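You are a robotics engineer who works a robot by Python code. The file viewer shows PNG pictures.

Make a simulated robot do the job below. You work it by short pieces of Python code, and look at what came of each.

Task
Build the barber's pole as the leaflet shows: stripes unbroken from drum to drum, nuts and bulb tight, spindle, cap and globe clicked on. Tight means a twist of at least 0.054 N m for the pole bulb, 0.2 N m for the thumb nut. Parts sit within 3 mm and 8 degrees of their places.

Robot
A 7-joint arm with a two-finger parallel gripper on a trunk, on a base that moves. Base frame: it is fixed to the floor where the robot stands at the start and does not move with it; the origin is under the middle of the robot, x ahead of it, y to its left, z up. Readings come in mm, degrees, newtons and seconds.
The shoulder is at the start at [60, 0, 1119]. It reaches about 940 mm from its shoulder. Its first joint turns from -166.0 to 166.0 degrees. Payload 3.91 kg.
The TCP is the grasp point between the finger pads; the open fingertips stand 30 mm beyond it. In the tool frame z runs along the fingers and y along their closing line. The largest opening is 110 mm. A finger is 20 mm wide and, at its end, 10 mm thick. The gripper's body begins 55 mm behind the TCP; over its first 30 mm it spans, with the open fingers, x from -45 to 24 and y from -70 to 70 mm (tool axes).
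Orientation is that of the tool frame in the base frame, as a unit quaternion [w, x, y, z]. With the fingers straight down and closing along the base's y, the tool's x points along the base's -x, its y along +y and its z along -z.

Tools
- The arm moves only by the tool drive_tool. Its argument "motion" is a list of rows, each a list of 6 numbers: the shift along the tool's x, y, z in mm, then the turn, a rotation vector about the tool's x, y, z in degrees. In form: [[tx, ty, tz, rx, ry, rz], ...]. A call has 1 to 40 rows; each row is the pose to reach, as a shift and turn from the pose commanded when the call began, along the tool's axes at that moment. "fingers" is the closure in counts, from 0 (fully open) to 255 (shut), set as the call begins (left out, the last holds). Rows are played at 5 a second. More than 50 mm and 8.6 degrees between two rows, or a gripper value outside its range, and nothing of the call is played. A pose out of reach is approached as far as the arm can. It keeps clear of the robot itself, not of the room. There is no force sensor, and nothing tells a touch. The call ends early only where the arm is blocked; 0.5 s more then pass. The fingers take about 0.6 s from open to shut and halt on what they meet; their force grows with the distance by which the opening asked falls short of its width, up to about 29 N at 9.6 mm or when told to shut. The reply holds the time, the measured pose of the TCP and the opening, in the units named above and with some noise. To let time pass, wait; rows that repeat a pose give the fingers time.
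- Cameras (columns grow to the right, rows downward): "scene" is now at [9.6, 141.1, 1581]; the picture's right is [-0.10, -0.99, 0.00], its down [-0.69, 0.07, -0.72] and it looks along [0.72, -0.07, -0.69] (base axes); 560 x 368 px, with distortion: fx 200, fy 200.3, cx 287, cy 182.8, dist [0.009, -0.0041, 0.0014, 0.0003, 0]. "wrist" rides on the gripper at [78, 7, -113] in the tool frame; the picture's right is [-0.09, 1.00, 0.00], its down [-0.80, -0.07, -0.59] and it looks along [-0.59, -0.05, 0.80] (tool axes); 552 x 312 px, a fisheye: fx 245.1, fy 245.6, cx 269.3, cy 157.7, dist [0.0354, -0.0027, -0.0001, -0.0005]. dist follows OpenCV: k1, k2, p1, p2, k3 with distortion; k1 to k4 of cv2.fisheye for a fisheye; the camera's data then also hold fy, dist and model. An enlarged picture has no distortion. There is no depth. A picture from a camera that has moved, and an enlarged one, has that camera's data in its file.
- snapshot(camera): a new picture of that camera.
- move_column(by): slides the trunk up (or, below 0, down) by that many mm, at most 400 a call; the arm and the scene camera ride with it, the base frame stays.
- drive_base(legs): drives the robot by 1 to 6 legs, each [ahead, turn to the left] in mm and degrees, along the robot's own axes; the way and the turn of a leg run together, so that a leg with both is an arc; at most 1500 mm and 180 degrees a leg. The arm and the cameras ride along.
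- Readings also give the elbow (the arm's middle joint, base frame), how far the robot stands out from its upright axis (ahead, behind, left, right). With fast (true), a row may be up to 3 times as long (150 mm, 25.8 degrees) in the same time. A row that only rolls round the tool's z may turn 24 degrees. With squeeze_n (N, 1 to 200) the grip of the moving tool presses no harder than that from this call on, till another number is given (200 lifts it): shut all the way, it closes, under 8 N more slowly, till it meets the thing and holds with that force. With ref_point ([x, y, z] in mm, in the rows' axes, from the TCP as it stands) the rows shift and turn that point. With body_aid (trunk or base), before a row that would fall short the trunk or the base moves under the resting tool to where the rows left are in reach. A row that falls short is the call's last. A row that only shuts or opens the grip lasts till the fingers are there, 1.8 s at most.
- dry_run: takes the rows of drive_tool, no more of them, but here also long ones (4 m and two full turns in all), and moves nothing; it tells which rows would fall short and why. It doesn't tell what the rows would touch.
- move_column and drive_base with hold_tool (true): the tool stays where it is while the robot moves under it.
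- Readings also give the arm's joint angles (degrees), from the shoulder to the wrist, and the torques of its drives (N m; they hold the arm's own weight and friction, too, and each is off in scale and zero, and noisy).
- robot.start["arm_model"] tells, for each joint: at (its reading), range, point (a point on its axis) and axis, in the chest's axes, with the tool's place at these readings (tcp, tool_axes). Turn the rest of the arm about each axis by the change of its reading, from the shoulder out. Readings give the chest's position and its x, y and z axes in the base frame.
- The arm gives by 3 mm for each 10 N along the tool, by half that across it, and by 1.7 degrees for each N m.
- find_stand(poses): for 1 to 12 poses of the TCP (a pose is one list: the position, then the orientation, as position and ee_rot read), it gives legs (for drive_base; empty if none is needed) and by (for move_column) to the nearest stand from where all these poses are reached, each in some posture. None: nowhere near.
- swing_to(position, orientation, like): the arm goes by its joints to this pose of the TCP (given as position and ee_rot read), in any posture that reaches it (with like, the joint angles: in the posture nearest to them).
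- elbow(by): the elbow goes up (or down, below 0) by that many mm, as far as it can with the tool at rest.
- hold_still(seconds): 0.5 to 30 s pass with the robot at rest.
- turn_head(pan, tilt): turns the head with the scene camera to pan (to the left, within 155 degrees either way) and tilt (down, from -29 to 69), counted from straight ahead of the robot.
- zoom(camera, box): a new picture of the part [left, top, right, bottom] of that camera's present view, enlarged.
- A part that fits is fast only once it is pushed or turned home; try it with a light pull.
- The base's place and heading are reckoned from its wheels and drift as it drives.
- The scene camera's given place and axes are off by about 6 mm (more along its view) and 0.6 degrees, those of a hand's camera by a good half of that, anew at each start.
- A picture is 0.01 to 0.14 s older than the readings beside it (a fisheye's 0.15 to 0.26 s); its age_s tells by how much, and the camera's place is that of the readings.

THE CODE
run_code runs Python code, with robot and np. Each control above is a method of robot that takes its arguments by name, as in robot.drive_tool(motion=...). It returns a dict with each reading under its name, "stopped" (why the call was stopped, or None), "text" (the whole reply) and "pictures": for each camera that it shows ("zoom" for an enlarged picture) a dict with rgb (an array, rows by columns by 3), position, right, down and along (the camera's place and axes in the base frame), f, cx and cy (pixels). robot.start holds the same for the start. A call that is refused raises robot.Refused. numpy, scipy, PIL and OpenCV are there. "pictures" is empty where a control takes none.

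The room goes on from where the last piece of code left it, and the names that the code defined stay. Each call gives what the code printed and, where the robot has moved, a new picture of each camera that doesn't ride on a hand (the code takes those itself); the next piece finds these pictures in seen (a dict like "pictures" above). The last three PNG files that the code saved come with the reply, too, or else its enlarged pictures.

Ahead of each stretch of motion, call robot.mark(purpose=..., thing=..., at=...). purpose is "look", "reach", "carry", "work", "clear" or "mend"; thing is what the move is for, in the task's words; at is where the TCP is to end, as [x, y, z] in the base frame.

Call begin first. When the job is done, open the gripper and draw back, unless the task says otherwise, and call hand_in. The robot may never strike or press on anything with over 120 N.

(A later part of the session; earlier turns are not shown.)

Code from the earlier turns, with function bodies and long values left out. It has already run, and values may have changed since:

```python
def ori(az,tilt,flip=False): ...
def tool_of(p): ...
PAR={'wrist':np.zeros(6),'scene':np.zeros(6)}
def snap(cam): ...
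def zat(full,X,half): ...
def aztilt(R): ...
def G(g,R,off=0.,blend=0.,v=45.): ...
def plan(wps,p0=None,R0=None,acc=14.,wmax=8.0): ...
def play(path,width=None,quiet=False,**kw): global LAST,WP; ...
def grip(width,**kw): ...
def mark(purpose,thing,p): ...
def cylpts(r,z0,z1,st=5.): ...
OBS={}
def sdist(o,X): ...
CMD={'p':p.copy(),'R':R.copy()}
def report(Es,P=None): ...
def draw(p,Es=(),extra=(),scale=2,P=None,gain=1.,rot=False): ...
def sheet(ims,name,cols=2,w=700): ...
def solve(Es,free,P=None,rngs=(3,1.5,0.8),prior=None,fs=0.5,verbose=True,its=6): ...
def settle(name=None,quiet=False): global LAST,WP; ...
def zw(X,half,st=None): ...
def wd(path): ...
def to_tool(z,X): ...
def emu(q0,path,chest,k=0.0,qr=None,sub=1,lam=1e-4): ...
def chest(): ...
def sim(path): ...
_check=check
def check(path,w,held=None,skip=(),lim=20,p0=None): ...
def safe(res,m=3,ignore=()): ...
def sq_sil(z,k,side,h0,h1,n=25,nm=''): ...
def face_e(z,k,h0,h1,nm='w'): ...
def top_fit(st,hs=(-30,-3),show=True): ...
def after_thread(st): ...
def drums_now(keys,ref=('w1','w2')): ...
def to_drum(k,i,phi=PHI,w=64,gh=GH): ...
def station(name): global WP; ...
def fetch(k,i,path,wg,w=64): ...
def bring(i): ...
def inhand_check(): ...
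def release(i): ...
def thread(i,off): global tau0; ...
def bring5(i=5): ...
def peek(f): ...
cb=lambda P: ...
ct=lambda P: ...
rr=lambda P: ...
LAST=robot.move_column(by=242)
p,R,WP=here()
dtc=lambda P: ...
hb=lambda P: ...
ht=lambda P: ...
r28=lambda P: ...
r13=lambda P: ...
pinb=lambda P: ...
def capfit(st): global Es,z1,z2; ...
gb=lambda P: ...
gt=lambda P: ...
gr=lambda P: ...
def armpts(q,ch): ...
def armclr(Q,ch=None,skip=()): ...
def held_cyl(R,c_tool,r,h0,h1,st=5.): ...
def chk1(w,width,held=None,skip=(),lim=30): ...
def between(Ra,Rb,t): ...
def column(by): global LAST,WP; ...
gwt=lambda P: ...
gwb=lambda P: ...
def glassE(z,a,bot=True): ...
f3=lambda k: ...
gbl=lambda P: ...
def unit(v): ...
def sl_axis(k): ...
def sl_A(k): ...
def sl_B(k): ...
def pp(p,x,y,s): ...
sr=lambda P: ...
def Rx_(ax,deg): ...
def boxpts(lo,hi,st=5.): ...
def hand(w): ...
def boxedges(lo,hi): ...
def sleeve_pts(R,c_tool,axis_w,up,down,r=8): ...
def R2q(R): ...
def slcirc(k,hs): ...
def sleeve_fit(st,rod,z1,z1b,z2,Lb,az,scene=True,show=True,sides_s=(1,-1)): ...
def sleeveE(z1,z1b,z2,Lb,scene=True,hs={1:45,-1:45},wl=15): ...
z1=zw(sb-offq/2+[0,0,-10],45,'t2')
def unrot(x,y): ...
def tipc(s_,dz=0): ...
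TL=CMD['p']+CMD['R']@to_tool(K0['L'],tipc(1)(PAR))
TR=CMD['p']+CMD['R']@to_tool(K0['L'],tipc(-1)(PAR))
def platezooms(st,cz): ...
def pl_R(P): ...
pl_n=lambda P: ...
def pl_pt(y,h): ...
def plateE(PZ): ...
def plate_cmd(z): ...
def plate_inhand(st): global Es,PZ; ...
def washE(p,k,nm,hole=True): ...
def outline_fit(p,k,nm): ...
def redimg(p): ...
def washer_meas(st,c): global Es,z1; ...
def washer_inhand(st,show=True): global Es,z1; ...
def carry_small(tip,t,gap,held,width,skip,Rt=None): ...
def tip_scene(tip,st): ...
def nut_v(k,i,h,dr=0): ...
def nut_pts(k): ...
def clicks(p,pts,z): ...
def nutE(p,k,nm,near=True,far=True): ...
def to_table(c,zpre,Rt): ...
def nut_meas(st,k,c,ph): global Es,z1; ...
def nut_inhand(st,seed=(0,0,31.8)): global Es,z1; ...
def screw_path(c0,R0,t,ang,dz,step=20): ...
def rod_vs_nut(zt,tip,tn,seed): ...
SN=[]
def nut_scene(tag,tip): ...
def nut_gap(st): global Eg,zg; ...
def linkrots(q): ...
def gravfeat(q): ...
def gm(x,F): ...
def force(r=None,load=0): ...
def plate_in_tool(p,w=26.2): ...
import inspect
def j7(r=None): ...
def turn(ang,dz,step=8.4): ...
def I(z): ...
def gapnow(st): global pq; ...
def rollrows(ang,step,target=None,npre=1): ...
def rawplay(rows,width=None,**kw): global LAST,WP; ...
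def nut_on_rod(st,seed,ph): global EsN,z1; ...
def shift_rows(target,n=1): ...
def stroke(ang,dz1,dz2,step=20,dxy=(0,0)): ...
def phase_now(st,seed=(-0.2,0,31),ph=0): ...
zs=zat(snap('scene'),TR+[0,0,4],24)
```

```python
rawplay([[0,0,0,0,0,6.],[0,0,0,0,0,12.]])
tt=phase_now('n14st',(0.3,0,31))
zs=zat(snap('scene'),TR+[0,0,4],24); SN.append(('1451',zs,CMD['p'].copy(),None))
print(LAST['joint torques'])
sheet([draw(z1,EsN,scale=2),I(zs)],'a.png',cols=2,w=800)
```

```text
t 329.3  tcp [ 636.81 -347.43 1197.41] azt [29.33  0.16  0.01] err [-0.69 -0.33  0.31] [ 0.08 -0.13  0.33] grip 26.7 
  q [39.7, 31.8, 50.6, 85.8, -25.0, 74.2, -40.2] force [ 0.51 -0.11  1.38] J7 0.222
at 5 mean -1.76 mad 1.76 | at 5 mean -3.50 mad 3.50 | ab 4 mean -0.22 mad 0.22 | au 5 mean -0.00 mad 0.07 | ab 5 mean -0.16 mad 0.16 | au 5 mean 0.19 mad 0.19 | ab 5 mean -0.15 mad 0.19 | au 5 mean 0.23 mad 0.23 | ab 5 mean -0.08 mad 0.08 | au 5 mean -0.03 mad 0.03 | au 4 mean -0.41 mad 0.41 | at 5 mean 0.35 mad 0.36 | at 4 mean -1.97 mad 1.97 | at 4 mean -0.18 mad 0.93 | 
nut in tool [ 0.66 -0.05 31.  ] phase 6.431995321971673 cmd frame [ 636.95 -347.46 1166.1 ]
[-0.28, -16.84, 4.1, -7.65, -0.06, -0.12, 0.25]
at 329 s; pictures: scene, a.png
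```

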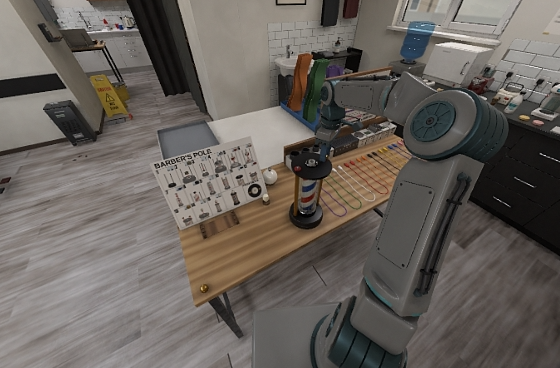

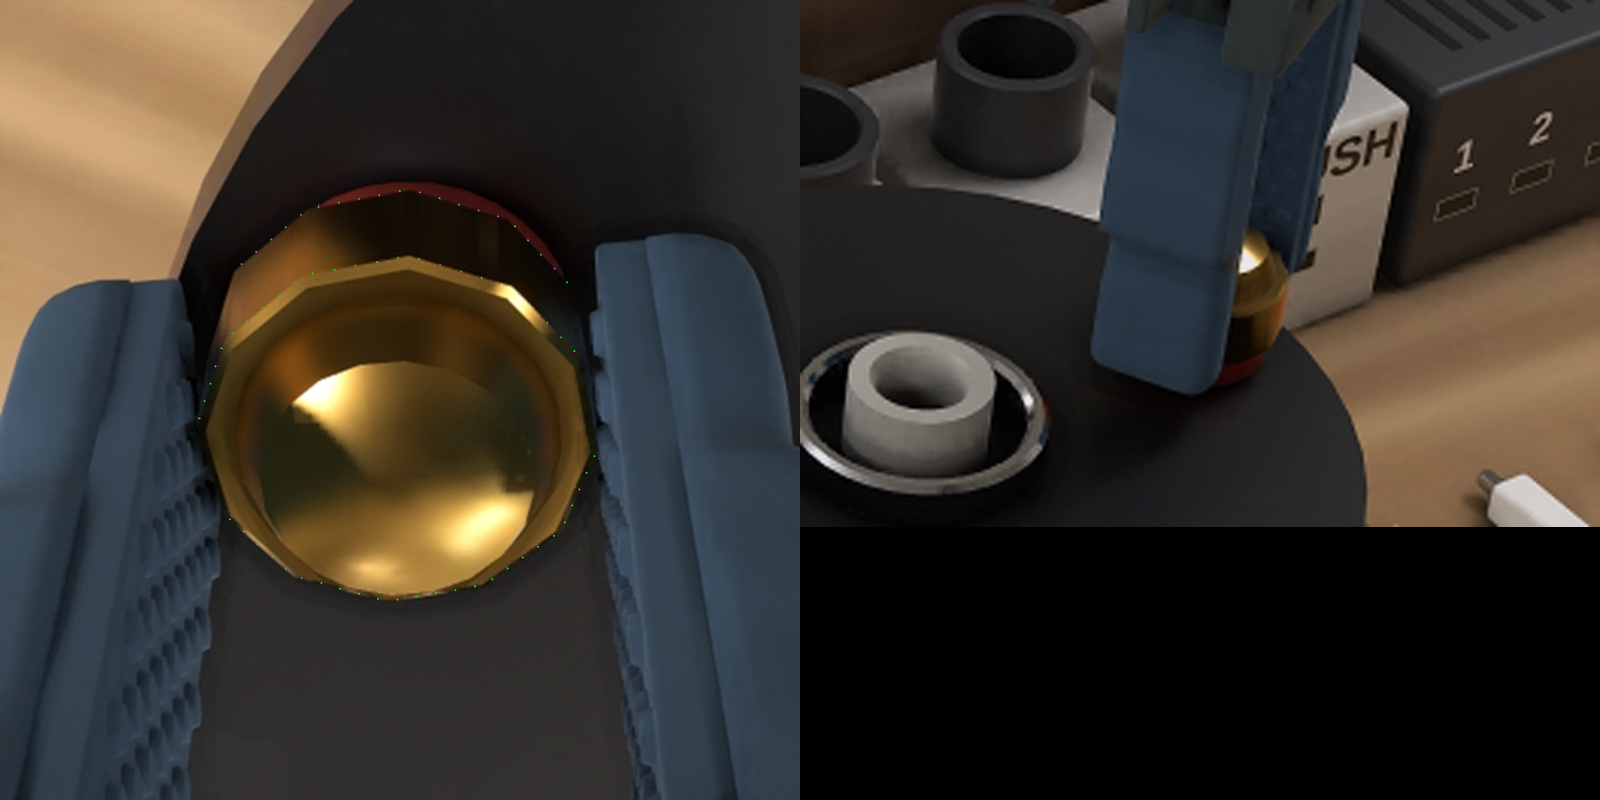

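```python
rawplay([[0.]*6,[0.]*6,[0,0,0,0,0,5.],[0,0,0,0,0,10.],[0,0,0,0,0,14.]],0,squeeze_n=26)
tt=phase_now('n15st',(0.6,0,31),7)
zs=zat(snap('scene'),TR+[0,0,4],24); SN.append(('1465',zs,CMD['p'].copy(),None))
print(LAST['joint torques'])
sheet([draw(z1,EsN,scale=2),I(zs)],'a.png',cols=2,w=800)
```

```text
t 330.7  tcp [ 637.35 -348.08 1197.47] azt [15.31  0.13  0.02] err [-0.15 -0.98  0.37] [ 0.06 -0.12  0.31] grip 26.8 
  q [37.8, 30.5, 47.1, 86.1, -22.8, 73.2, -27.9] force [ 1.64 -2.25  1.45] J7 0.203
at 5 mean -2.11 mad 2.11 | at 1 mean -3.87 mad 3.87 | ab 5 mean -0.01 mad 0.04 | au 5 mean 0.16 mad 0.16 | ab 5 mean 0.02 mad 0.03 | au 5 mean 0.02 mad 0.02 | ab 5 mean -0.09 mad 0.09 | au 4 mean 0.06 mad 0.06 | ab 5 mean 0.02 mad 0.04 | au 5 mean 0.05 mad 0.10 | au 5 mean -0.21 mad 0.23 | at 5 mean -3.21 mad 3.21 | at 5 mean 0.51 mad 0.51 | at 5 mean 0.08 mad 0.85 | at 3 mean -1.24 mad 1.24 | 
nut in tool [ 0.54  0.03 31.  ] phase 16.792169815102604 cmd frame [ 636.98 -347.21 1166.1 ]
[-1.19, -17.04, 4.02, -6.99, 0.39, 0.24, 0.23]
at 331 s; pictures: scene, a.png
```

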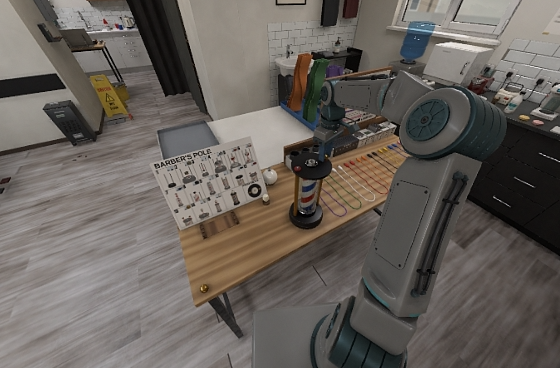

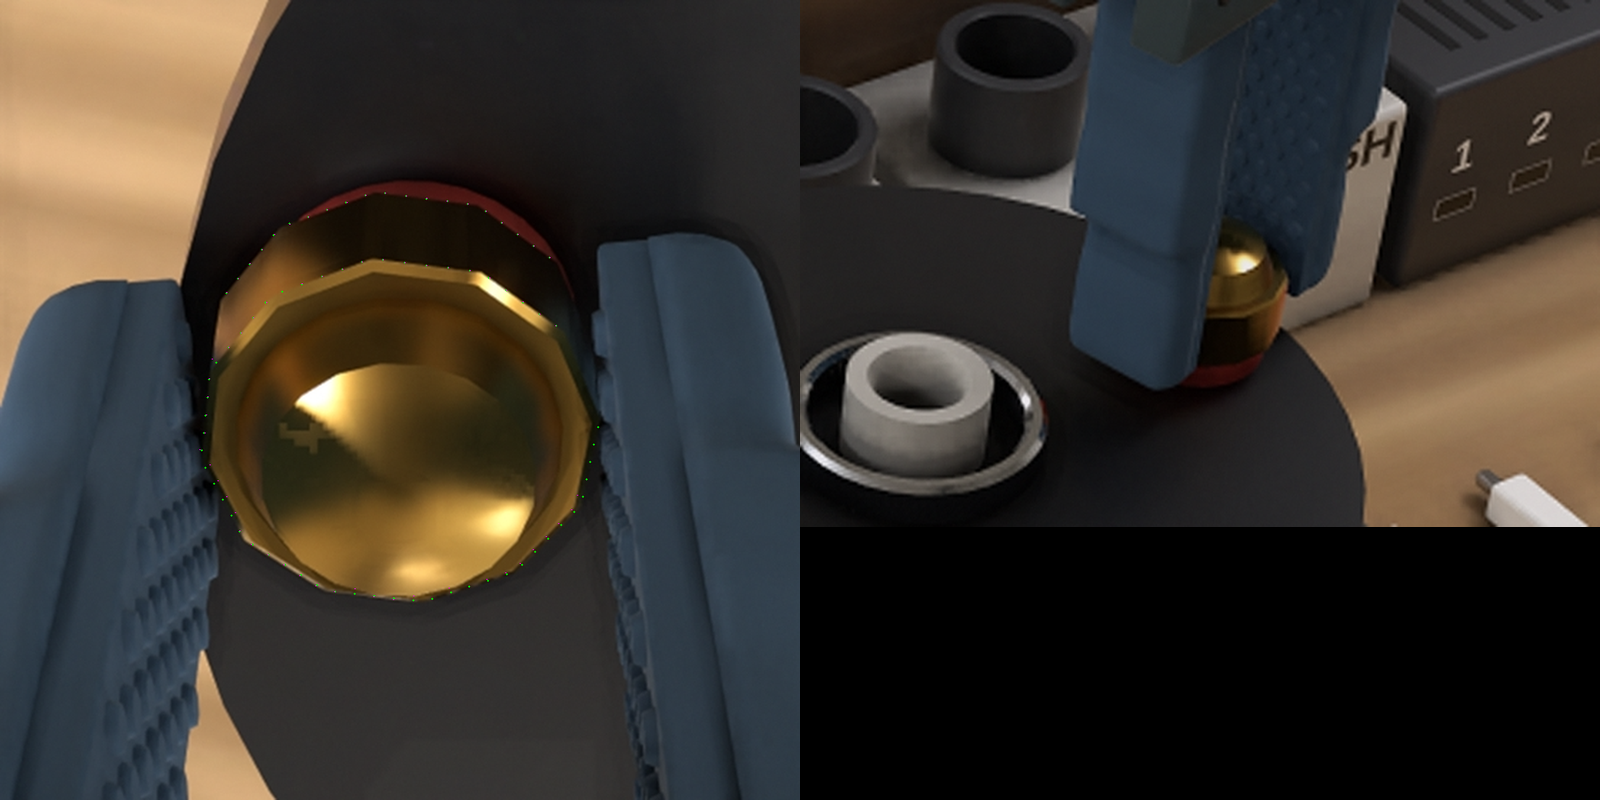

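```python
rawplay([[0,0,0,0,0,a] for a in (7.,14.,20.,24.)])
tt=phase_now('n16st',(0.6,0,31),0)
zs=zat(snap('scene'),TR+[0,0,4],24); SN.append(('1489',zs,CMD['p'].copy(),None))
print(LAST['joint torques'])
sheet([draw(z1,EsN,scale=2),I(zs)],'a.png',cols=2,w=800)
```

```text
t 331.9  tcp [ 637.59 -348.17 1195.95] azt [-8.54  0.11 -0.11] err [ 0.09 -1.07 -1.15] [-0.11 -0.01  0.46] grip 26.5 
  q [35.2, 29.3, 42.9, 86.0, -20.6, 72.6, -5.8] force [-1.73  0.38  0.01] J7 0.233
at 5 mean -1.09 mad 1.09 | at 5 mean -3.36 mad 3.36 | ab 5 mean 0.14 mad 0.14 | au 4 mean 0.19 mad 0.19 | ab 5 mean 0.16 mad 0.16 | au 5 mean 0.12 mad 0.15 | ab 5 mean 0.00 mad 0.10 | au 5 mean -0.02 mad 0.03 | ab 4 mean -0.10 mad 0.15 | au 4 mean -0.02 mad 0.09 | au 5 mean 1.54 mad 1.54 | at 4 mean 0.22 mad 0.22 | at 5 mean 0.86 mad 0.86 | at 5 mean 0.86 mad 0.92 | 
nut in tool [ 0.12 -0.04 31.  ] phase 8.270435622898624 cmd frame [ 637.37 -347.12 1166.1 ]
[-0.63, -16.88, 3.92, -8.66, 0.02, -0.25, 0.26]
at 332 s; pictures: scene, a.png
```

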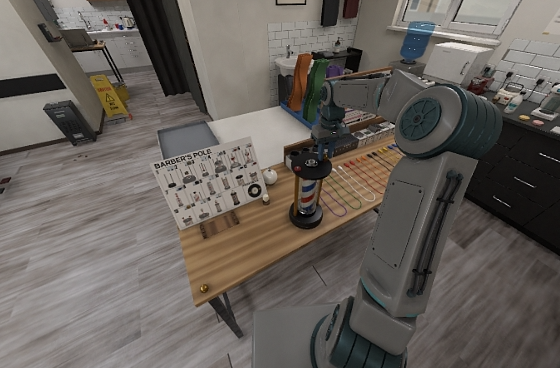

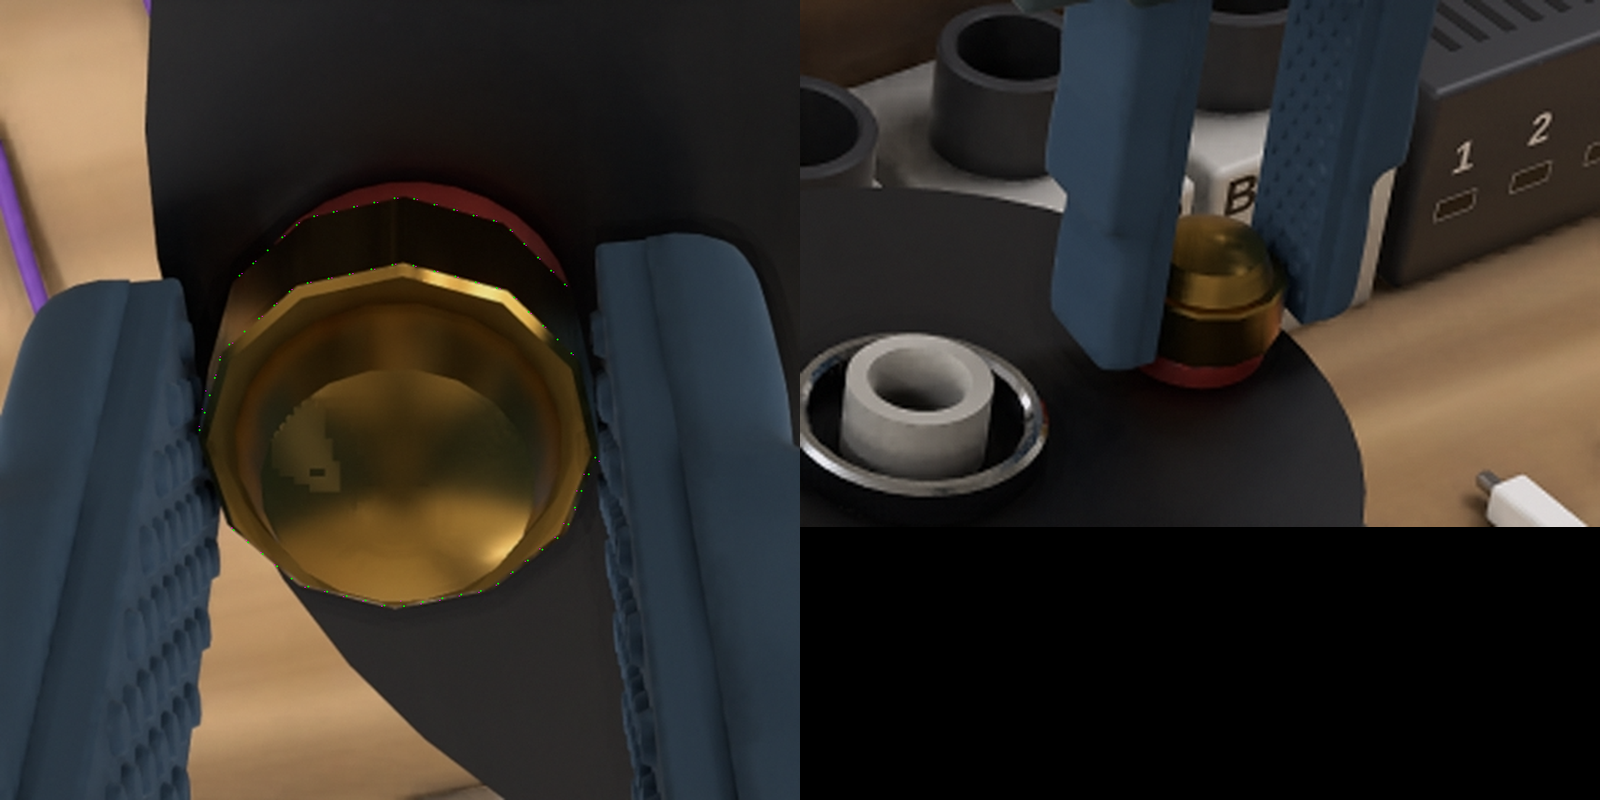

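```python
LAST=robot.hold_still(seconds=0.5); print(LAST['t'],j7(),LAST['joint angles'],LAST['grip_width'])
tt=phase_now('n17st',(0.1,0,31),8.3)
Es,t=gapnow('n18st')
```

```text
332.4 0.1926039147847934 [35.1, 29.3, 42.8, 86.0, -20.6, 72.7, -5.7] 26.5
at 5 mean -1.24 mad 1.24 | at 5 mean -3.42 mad 3.42 | ab 5 mean 0.09 mad 0.09 | au 5 mean 0.16 mad 0.31 | ab 5 mean 0.05 mad 0.05 | au 5 mean 0.17 mad 0.17 | ab 5 mean -0.02 mad 0.03 | au 5 mean 0.08 mad 0.08 | ab 5 mean -0.03 mad 0.10 | au 5 mean -0.01 mad 0.10 | au 4 mean 1.75 mad 1.75 | at 5 mean -3.60 mad 3.60 | at 5 mean 0.25 mad 0.25 | at 5 mean 0.84 mad 0.84 | at 4 mean 1.03 mad 1.03 | 
nut in tool [ 0.14 -0.05 31.  ] phase 8.472193871206041 cmd frame [ 637.36 -347.13 1166.1 ]
rim 90 mean -0.02 mad 0.17 | sock 30 mean -0.08 mad 0.20 | sock2 30 mean 0.29 mad 0.29 | 
plate in tool [ 7.73 57.17 36.24] gap -0.6593573445483347
at 332 s; pictures: scene, 1144_zoom.png
```

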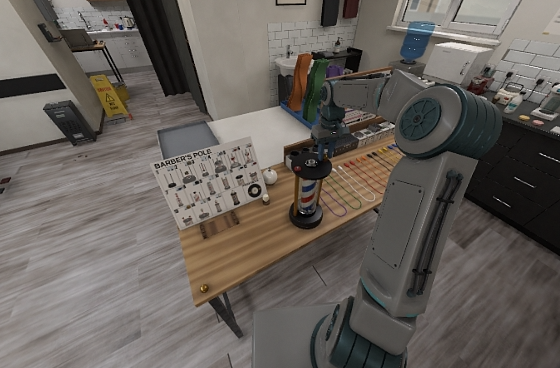

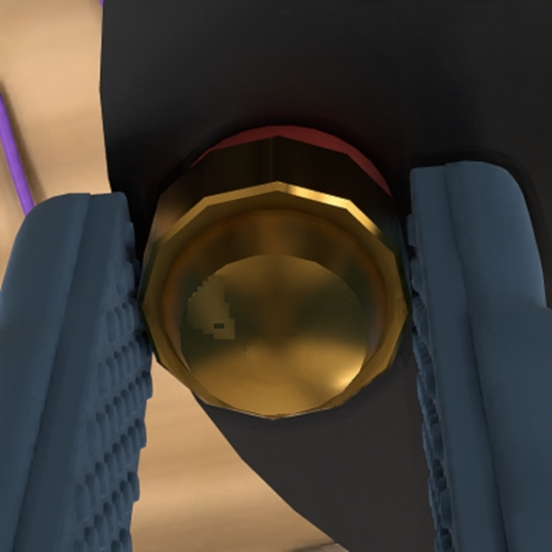

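```python
rawplay([[0.]*6]+[[0,0,0,0,0,a] for a in (13.,24.,28.)],0,squeeze_n=200)
tt=phase_now('n19st',(0.1,0,31),3)
zs=zat(snap('scene'),TR+[0,0,4],24); SN.append(('1517',zs,CMD['p'].copy(),None))
print(LAST['joint torques'])
sheet([draw(z1,EsN,scale=2),I(zs)],'a.png',cols=2,w=800)
```

```text
t 333.7  tcp [ 637.48 -347.07 1197.1 ] azt [-36.69   0.16  -0.15] err [-0.02  0.03 -0.  ] [-0.16  0.05  0.31] grip 26.4 
  q [30.7, 27.6, 35.9, 86.0, -16.9, 71.7, 19.6] force [-2.61 -1.65 -0.5 ] J7 0.413
at 5 mean 0.71 mad 0.71 | at 5 mean -3.02 mad 3.02 | ab 4 mean -0.01 mad 0.03 | au 5 mean 0.03 mad 0.08 | ab 5 mean -0.12 mad 0.12 | au 5 mean 0.01 mad 0.04 | ab 5 mean 0.02 mad 0.05 | au 5 mean 0.03 mad 0.03 | ab 4 mean 0.05 mad 0.05 | au 5 mean 0.20 mad 0.20 | au 4 mean 0.13 mad 0.30 | at 5 mean -1.70 mad 1.70 | at 5 mean -0.53 mad 0.53 | at 5 mean 0.34 mad 0.52 | 
nut in tool [ 0.11  0.02 31.  ] phase 3.2730206923700003 cmd frame [ 637.42 -347.02 1166.1 ]
[-1.74, -17.12, 4.04, -8.73, 0.7, -0.16, 0.44]
at 334 s; pictures: scene, a.png
```

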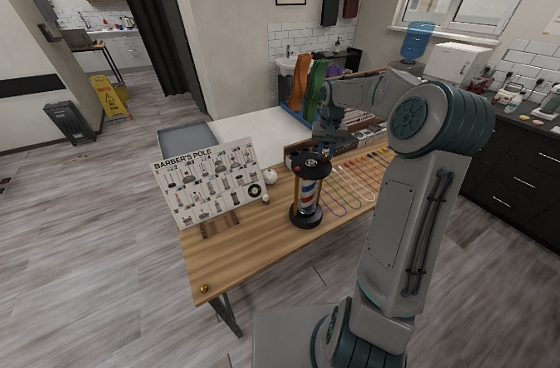

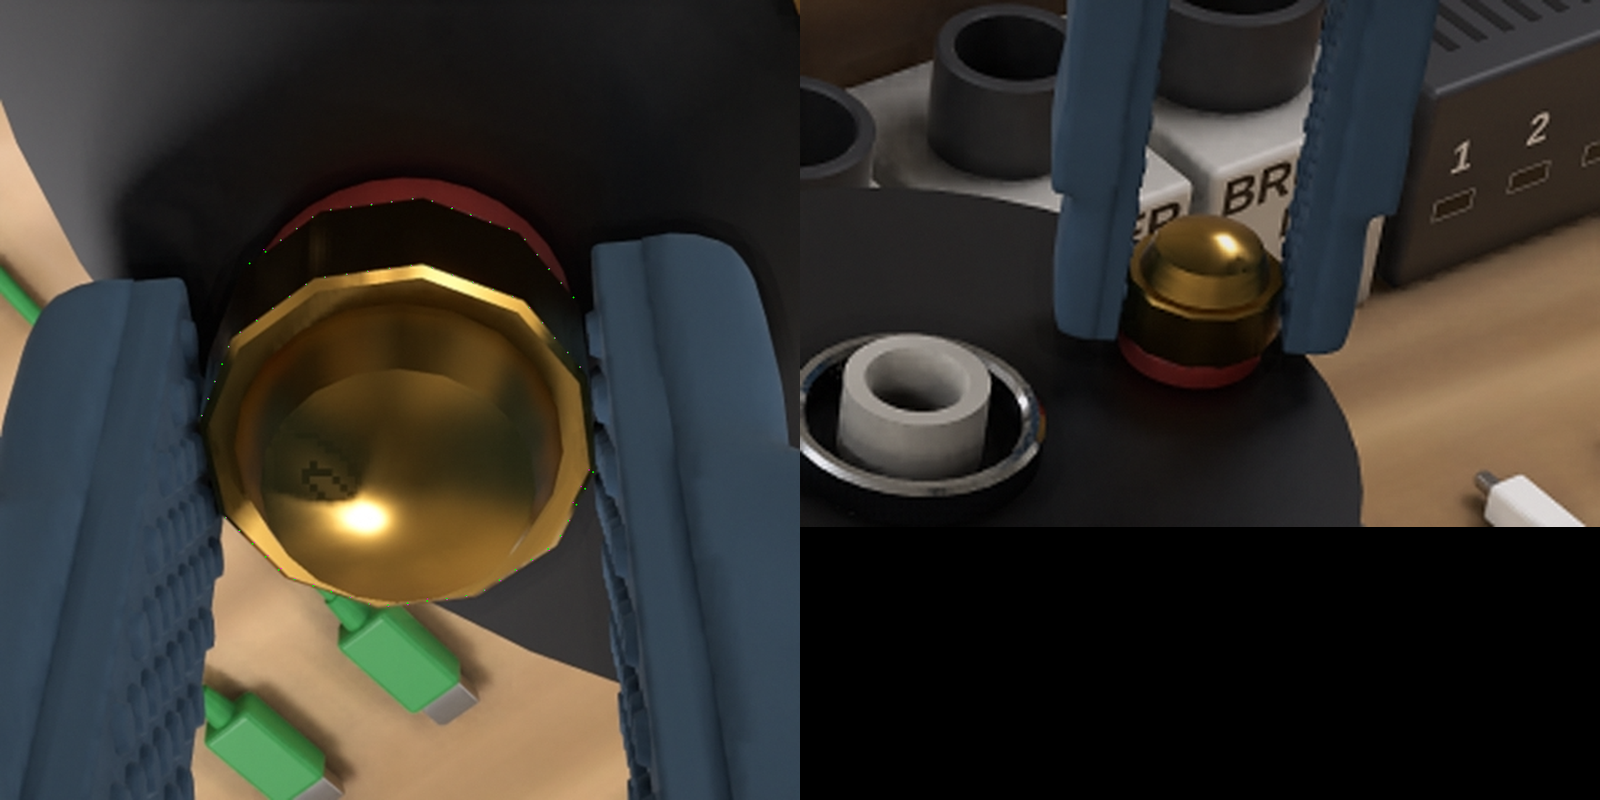

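```python
for k in ['n1','n1d','n2','n2d','wR','rodR','socket','ring','plate','bulb','globe','leaflet','station']: print(k,OBS[k])
print({k:PAR[k] for k in PAR if k in ('n1','n2')})
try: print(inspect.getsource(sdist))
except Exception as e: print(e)
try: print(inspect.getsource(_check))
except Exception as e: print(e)
```

```text
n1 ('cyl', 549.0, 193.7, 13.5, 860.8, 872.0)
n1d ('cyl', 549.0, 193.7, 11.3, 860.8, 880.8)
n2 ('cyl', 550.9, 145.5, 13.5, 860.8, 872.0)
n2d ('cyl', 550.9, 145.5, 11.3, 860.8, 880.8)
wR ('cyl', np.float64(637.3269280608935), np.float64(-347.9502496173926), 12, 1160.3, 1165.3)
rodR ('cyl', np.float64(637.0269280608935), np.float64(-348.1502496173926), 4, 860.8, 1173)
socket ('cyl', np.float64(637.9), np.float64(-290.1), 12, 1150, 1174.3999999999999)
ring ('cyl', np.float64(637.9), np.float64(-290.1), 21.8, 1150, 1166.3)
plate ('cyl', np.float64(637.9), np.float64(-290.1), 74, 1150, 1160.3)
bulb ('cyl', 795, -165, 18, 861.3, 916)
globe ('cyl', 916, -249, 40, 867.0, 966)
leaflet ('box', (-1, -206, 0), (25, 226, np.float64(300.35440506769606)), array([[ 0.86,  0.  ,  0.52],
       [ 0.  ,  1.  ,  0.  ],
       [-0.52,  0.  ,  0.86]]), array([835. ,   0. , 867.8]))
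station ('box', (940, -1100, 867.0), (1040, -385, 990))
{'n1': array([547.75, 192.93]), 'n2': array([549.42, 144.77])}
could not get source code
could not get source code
at 334 s; pictures: none, as the robot has not moved
```

```python
for k in ['n2','n2d']: OBS.pop(k)
OBS['nR']=('cyl',TR[0],TR[1],13.6,1165.4,1176.6); OBS['nRd']=('cyl',TR[0],TR[1],11.3,1165.4,1186.5)
c1=np.array([547.75,192.93])
OBS['n1']=('cyl',*c1,13.5,860.8,872.0); OBS['n1d']=('cyl',*c1,11.3,860.8,880.8)
Rt=ori(82,0)
path=to_table(c1,929,Rt)
res=check(path,37,lim=25); Q=emu(LAST['joint angles'],path,chest()); print(len(path),sim(path),armclr(Q),wd(path).max())
print(np.array([p for p,R in path]).round(0)); print([round(aztilt(R)[0]) for p,R in path])
```

```text
rows 19 clear: fing-nR 4.8@0, fing-nRd 6.9@0, fing-ring 13.9@0, fing-wR 14.1@0, fing-rodR 14.7@0, fing-plate 17.7@0, fing-socket 17.7@0, fing-n1d 19.6@18
19 q [-25.  49.  46. 115. -55.  41.   0.] dq 7 margin 28 [((167, 0), 'nRd'), ((176, 0), 'nR'), ((180, 0), 'rodR')] 600.0
[[ 637. -347. 1208.]
 [ 635. -346. 1233.]
 [ 626. -313. 1242.]
 [ 616. -269. 1237.]
 [ 605. -226. 1233.]
 [ 595. -183. 1228.]
 [ 586. -140. 1219.]
 [ 579.  -98. 1203.]
 [ 574.  -59. 1182.]
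 [ 570.  -22. 1158.]
 [ 566.   16. 1133.]
 [ 562.   53. 1109.]
 [ 558.   90. 1085.]
 [ 554.  128. 1060.]
 [ 551.  162. 1034.]
 [ 548.  184.  999.]
 [ 548.  191.  963.]
 [ 548.  192.  939.]
 [ 548.  193.  929.]]
[-37, -37, -32, -25, -18, -11, -4, 4, 12, 21, 29, 37, 46, 54, 62, 70, 77, 80, 82]
at 334 s; pictures: none, as the robot has not moved
```

```python
safe(res,3)
mark('clear','thumb nut',path[1][0])
play([(CMD['p'].copy(),CMD['R'].copy())],37,squeeze_n=200)
assert LAST['grip_width']>33
mark('reach','thumb nut',np.r_[c1,892.8])
play(path)
settle('m0')
dl=nut_meas('m0','n1x',c1,22)
sheet([draw(z1,Es,scale=2),I(zat(snap('scene'),TR+[0,0,4],40))],'a.png',cols=2,w=800)
```

```text
t 334.2 rows 1 tcp [ 638.73 -346.86 1197.11] azt [-37.2    0.2   -0.15] err [1.23 0.24 0.01] [-0.2  -0.02 -0.2 ] grip 36.8 
   q [30.6, 27.6, 35.8, 86.0, -16.8, 71.7, 20.1] tau [-0.59, -17.61, 3.0, -7.97, 0.1, 0.01, 0.07] trunk 11.0
t 338.6 rows 19 tcp [548.65 191.29 928.68] azt [81.97  0.31  0.28] err [ 0.9  -1.64 -0.32] [-0.1   0.3  -0.03] grip 36.8 
   q [-25.6, 49.2, 45.4, 114.0, -54.5, 41.3, -0.7] tau [-0.24, -18.56, 5.65, -4.14, 0.04, -0.09, 0.01] trunk 11.0
settled tcp [548.69 191.18 928.87] azt [81.91  0.31  0.28] err [ 0.94 -1.75 -0.13] [-0.1   0.29 -0.09] read-cam [-0.3   0.32 -0.27] grip 36.8
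at 339 s; pictures: scene, a.png
```

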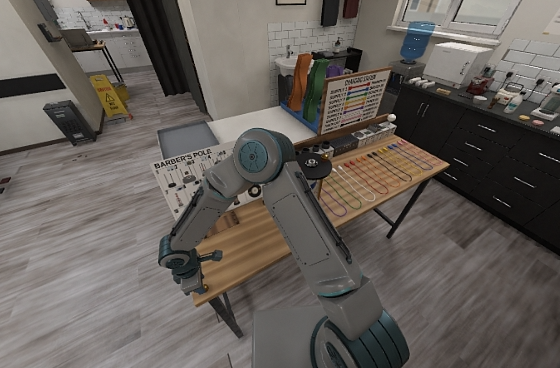

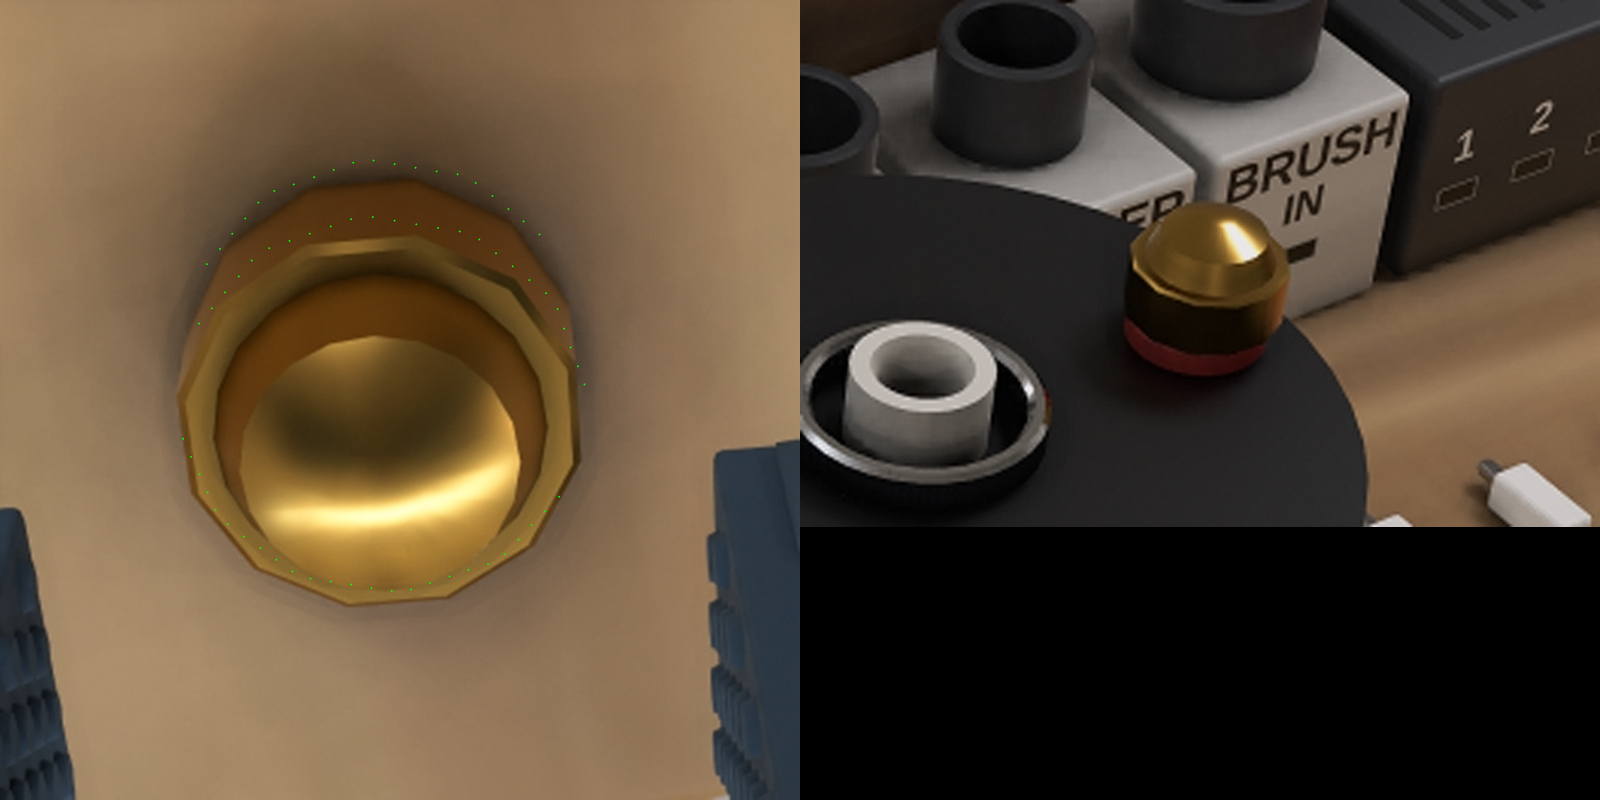

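```python
s=c1+(CMD['R']@np.array([-1.25,-0.35,0]))[:2]
dl=nut_meas('m0','n1x',s,37)
solve(Es,[('n1x',[0,1,3])],rngs=(.8,.5,.4),verbose=False); report(Es)
t=to_tool(z1,PAR['n1x'][:3]); cN=CMD['p']+CMD['R']@t; print(t,cN,PAR['n1x'][3]-15-aztilt(tool_of(z1)[1])[0])
sheet([draw(z1,Es,scale=2)],'a.png',cols=1,w=800)
```

```text
at 5 mean 0.66 mad 0.77 | at 5 mean -1.50 mad 1.50 | at 5 mean -1.77 mad 1.77 | at 5 mean -2.98 mad 2.98 | ab 5 mean -1.17 mad 1.17 | au 4 mean 0.59 mad 0.59 | ab 5 mean 0.65 mad 0.65 | au 5 mean 0.14 mad 0.14 | ab 5 mean -0.84 mad 0.84 | au 5 mean -0.06 mad 0.10 | ab 5 mean -0.17 mad 0.87 | au 3 mean -0.34 mad 0.34 | au 3 mean -0.12 mad 0.23 | at 5 mean 0.36 mad 0.36 | 
[-1.31 -0.65 68.19] [548.58 194.13 860.81] -59.992795177929914
at 339 s; pictures: a.png
```

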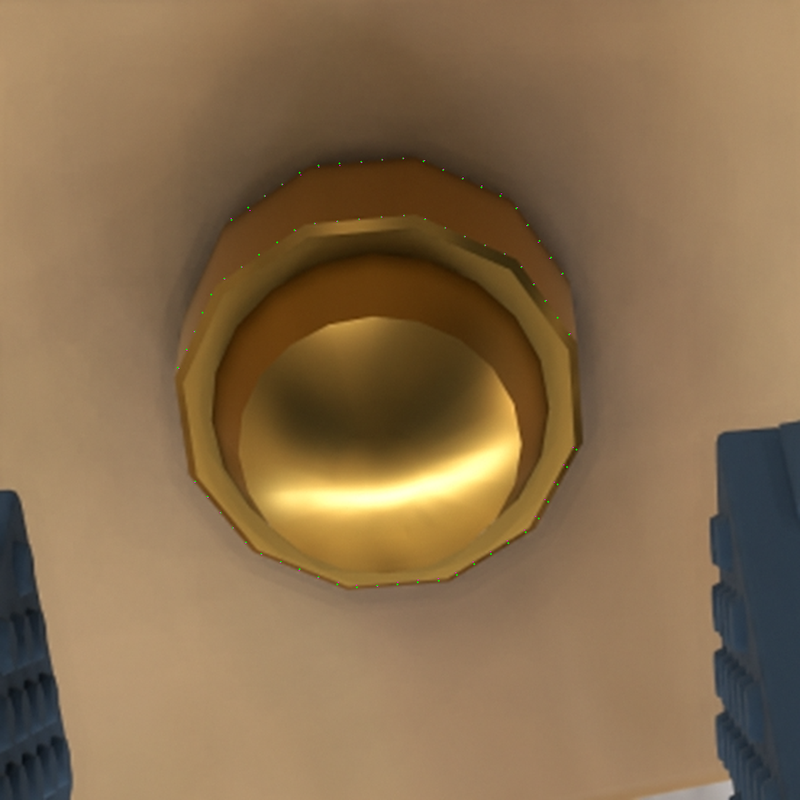

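```python
OBS['n1']=('cyl',*cN[:2],13.5,860.8,872.0); OBS['n1d']=('cyl',*cN[:2],11.3,860.8,880.8)
path=plan([G(np.r_[cN[:2],892.5],CMD['R'],0,v=22)])
res=check(path,37,lim=10); safe(res,1)
play(path); grip(0,squeeze_n=14)
tn=nut_inhand('m1',(0,0,31.6)); report(Es)
sheet([draw(z1,Es,scale=2)],'a.png',cols=1,w=800)
```

```text
rows 3 clear: fing-table 1.7@2, fing-n1 4.8@1, fing-n1d 7.0@1
t 340.1 rows 3 tcp [549.44 193.04 893.24] azt [81.95  0.36  0.27] err [ 0.86 -1.09  0.74] [-0.2   0.3  -0.05] grip 36.8 
   q [-28.1, 53.2, 41.9, 113.1, -58.9, 38.6, 2.6] tau [-0.97, -18.78, 5.5, -4.23, -0.08, -0.1, 0.08] trunk 11.0
t 341.1 rows 1 tcp [549.54 193.12 893.39] azt [81.94  0.41  0.31] err [ 0.96 -1.01  0.89] [-0.23  0.34 -0.06] grip 26.3 
   q [-28.1, 53.2, 41.9, 113.1, -58.8, 38.6, 2.5] tau [-0.95, -19.07, 6.06, -4.37, 0.02, 0.01, 0.02] trunk 11.0
nut in tool [ 0.15 -0.12 31.6 ] phase -0.21166353610962574 res [0]
t 6 mean -0.47 mad 0.47 | b 6 mean -0.01 mad 0.05 | u 6 mean -0.08 mad 0.08 | b 6 mean -0.19 mad 0.19 | u 6 mean -0.08 mad 0.09 | b 6 mean -0.35 mad 0.35 | u 6 mean 0.11 mad 0.11 | t 6 mean -0.23 mad 0.23 | t 6 mean 0.07 mad 0.44 |
at 341 s; pictures: scene, a.png
```

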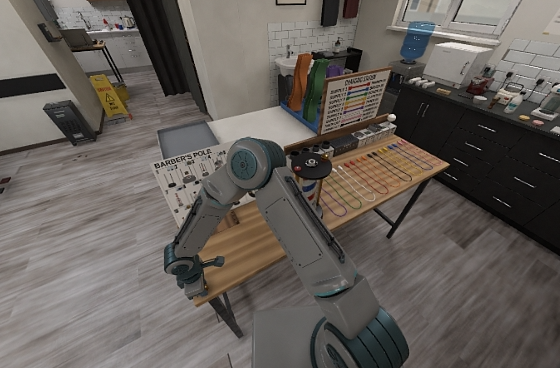

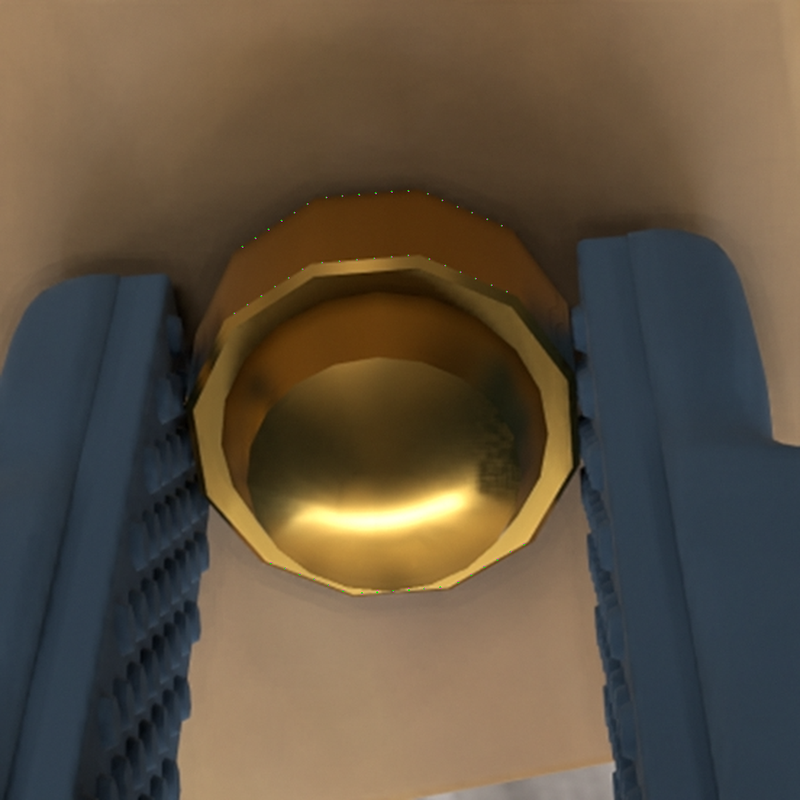

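```python
for k in ['n1','n1d']: OBS.pop(k)
heldN=cylpts(13.5,11,31.6)
for az in (160,175,190):
    path,res=carry_small(TL,tn,30,heldN,26.2,(),Rt=ori(az,0)); print(az,len(path))
print([round(aztilt(R)[0]) for p,R in path]); print(np.array([p for p,R in path]).round(0))
```

```text
rows 19 clear: held-table 10.5@0, fing-table 12.1@0
q [  47.   52.   97.   92.  -52.   94. -135.] dq 12 margin 19 [((187, 0), 'table'), ((201, 18), 'nRd'), ((202, 18), 'socket')]
160 19
rows 21 clear: held-table 10.3@0, fing-table 11.9@0
q [  46.   55.  100.   92.  -55.   97. -148.] dq 11 margin 17 [((187, 0), 'table'), ((196, 20), 'nRd'), ((199, 20), 'socket')]
175 21
rows 22 clear: held-table 10.9@0, fing-table 12.5@0
q [  46.   58.  103.   92.  -57.  100. -161.] dq 10 margin 10 [((188, 0), 'table'), ((190, 21), 'nRd'), ((192, 21), 'plate')]
190 22
[82, 82, 82, 83, 89, 97, 105, 113, 121, 129, 137, 145, 153, 161, 168, 176, -176, -171, -170, -170, -170, -170]
[[ 549.  194.  903.]
 [ 549.  193.  928.]
 [ 550.  192.  966.]
 [ 551.  187. 1010.]
 [ 554.  168. 1049.]
 [ 556.  145. 1067.]
 [ 559.  123. 1082.]
 [ 561.  100. 1096.]
 [ 564.   77. 1110.]
 [ 566.   54. 1125.]
 [ 569.   32. 1139.]
 [ 571.    9. 1153.]
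 [ 573.  -14. 1167.]
 [ 576.  -37. 1182.]
 [ 578.  -60. 1196.]
 [ 581.  -82. 1210.]
 [ 585. -109. 1225.]
 [ 598. -147. 1239.]
 [ 615. -182. 1247.]
 [ 631. -215. 1253.]
 [ 639. -231. 1244.]
 [ 639. -232. 1235.]]
at 341 s; pictures: none, as the robot has not moved
```

```python
path,res=carry_small(TL,tn,30,heldN,26.2,(),Rt=ori(188,0)); safe(res,3)
mark('carry','thumb nut',np.r_[TL[:2],1201.7])
play(path); settle('m2')
zt=zw(TL+(tool_of(WP)[0]-CMD['p']),16,'m2'); zt.pop('mask')
Es,d=rod_vs_nut(zt,TL,tn,(0,0,0))
sheet([draw(zt,Es,scale=2),I(zat(snap('scene'),TL+[0,0,15],35))],'a.png',cols=2,w=800)
```

```text
rows 22 clear: held-table 10.7@0, fing-table 12.3@0
q [  46.   58.  102.   92.  -57.   99. -160.] dq 11 margin 12 [((187, 0), 'table'), ((191, 21), 'nRd'), ((193, 21), 'plate')]
t 345.9 rows 22 tcp [ 639.31 -232.06 1235.16] azt [-172.26    0.06    0.06] err [ 0.16 -0.22  0.58] [-0.06 -0.03 -0.26] grip 26.3 
   q [45.5, 57.9, 102.2, 92.0, -57.1, 99.1, -159.5] tau [-0.34, -16.99, 8.69, -4.73, -0.02, -0.15, 0.08] trunk 11.0
settled tcp [ 639.24 -231.85 1235.17] azt [-172.28    0.03    0.03] err [ 0.09 -0.    0.59] [-0.03 -0.02 -0.28] read-cam [-0.79 -0.02 -0.77] grip 26.3
tip 24 mean -0.17 mad 0.24 | cham 24 mean 1.57 mad 1.87 | sil 8 mean 0.90 mad 0.90 | sil 8 mean 1.31 mad 1.31 | 
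rod - nut (tool) [-0.33  0.1  30.  ] world cmd [ -0.31  -0.14 -30.  ] cam [ -0.3   -0.15 -30.  ]
at 346 s; pictures: scene, a.png
```

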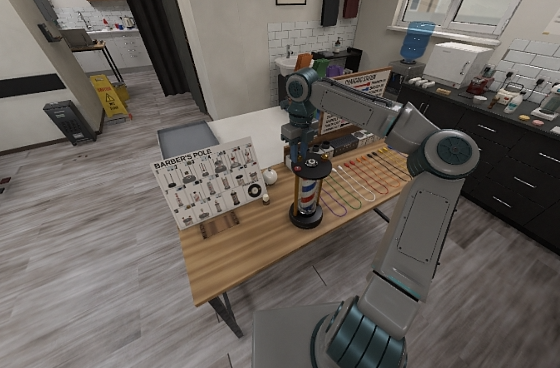

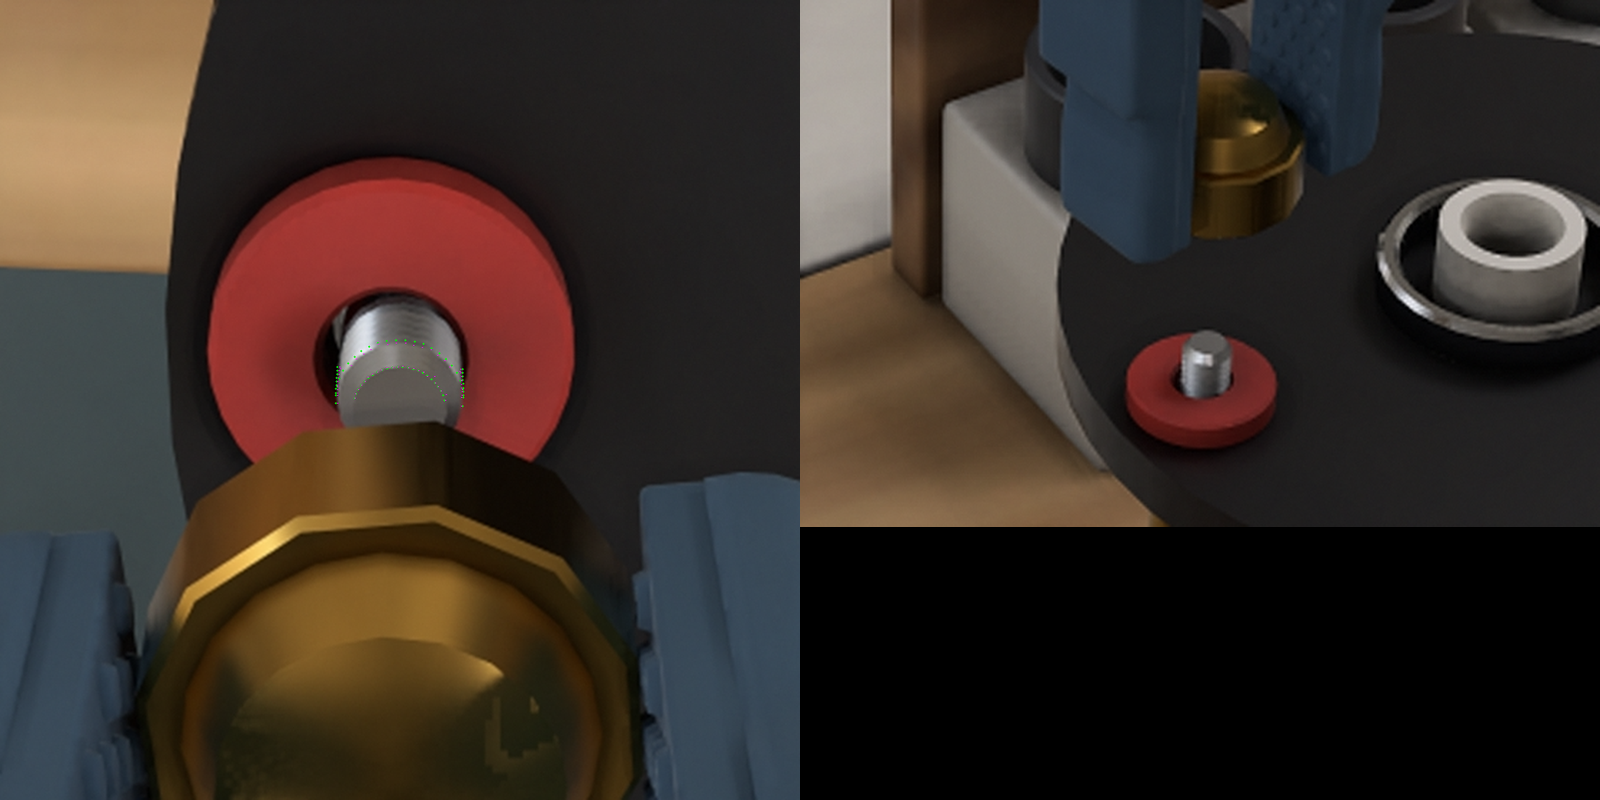

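```python
tgt=CMD['p']+[-0.3,-0.15,0]; tgt[2]=1201.3
path=plan([G(tgt,CMD['R'],0,v=14)]); print(np.array([p for p,R in path]))
play(path); print(force())
zs=zat(snap('scene'),TL+[0,0,4],24); SN2=[('set',zs)]
tt=phase_now('m3',(0.15,-0.1,31.6))
sheet([draw(z1,EsN,scale=2),I(zs)],'a.png',cols=2,w=800)
```

```text
[[ 639.06 -231.89 1224.43]
 [ 638.94 -231.95 1210.7 ]
 [ 638.85 -231.99 1201.3 ]]
t 347.2 rows 3 tcp [ 639.2  -232.92 1201.66] azt [-172.16    0.09    0.08] err [ 0.35 -0.93  0.36] [-0.08  0.04 -0.16] grip 26.4 
   q [46.0, 60.6, 100.8, 95.8, -59.4, 96.5, -157.8] tau [-0.21, -17.37, 8.91, -4.67, -0.19, -0.2, 0.09] trunk 11.0
(array([ 2.35, -0.43,  1.72]), array([0.21, 0.62, 0.06]))
at 5 mean 0.23 mad 0.23 | at 5 mean -1.81 mad 1.81 | ab 5 mean -0.00 mad 0.19 | au 5 mean 0.39 mad 0.39 | ab 5 mean -0.13 mad 0.16 | au 5 mean 0.11 mad 0.11 | ab 5 mean -0.08 mad 0.08 | au 5 mean -0.09 mad 0.09 | ab 5 mean 0.06 mad 0.06 | au 5 mean 0.04 mad 0.04 | au 5 mean 0.38 mad 0.47 | at 4 mean 1.97 mad 1.97 | at 5 mean 2.60 mad 2.65 | at 5 mean 2.28 mad 2.28 | 
nut in tool [ 0.32 -0.09 31.6 ] phase -0.0966971771348426 cmd frame [ 639.16 -231.86 1169.7 ]
at 347 s; pictures: scene, a.png
```

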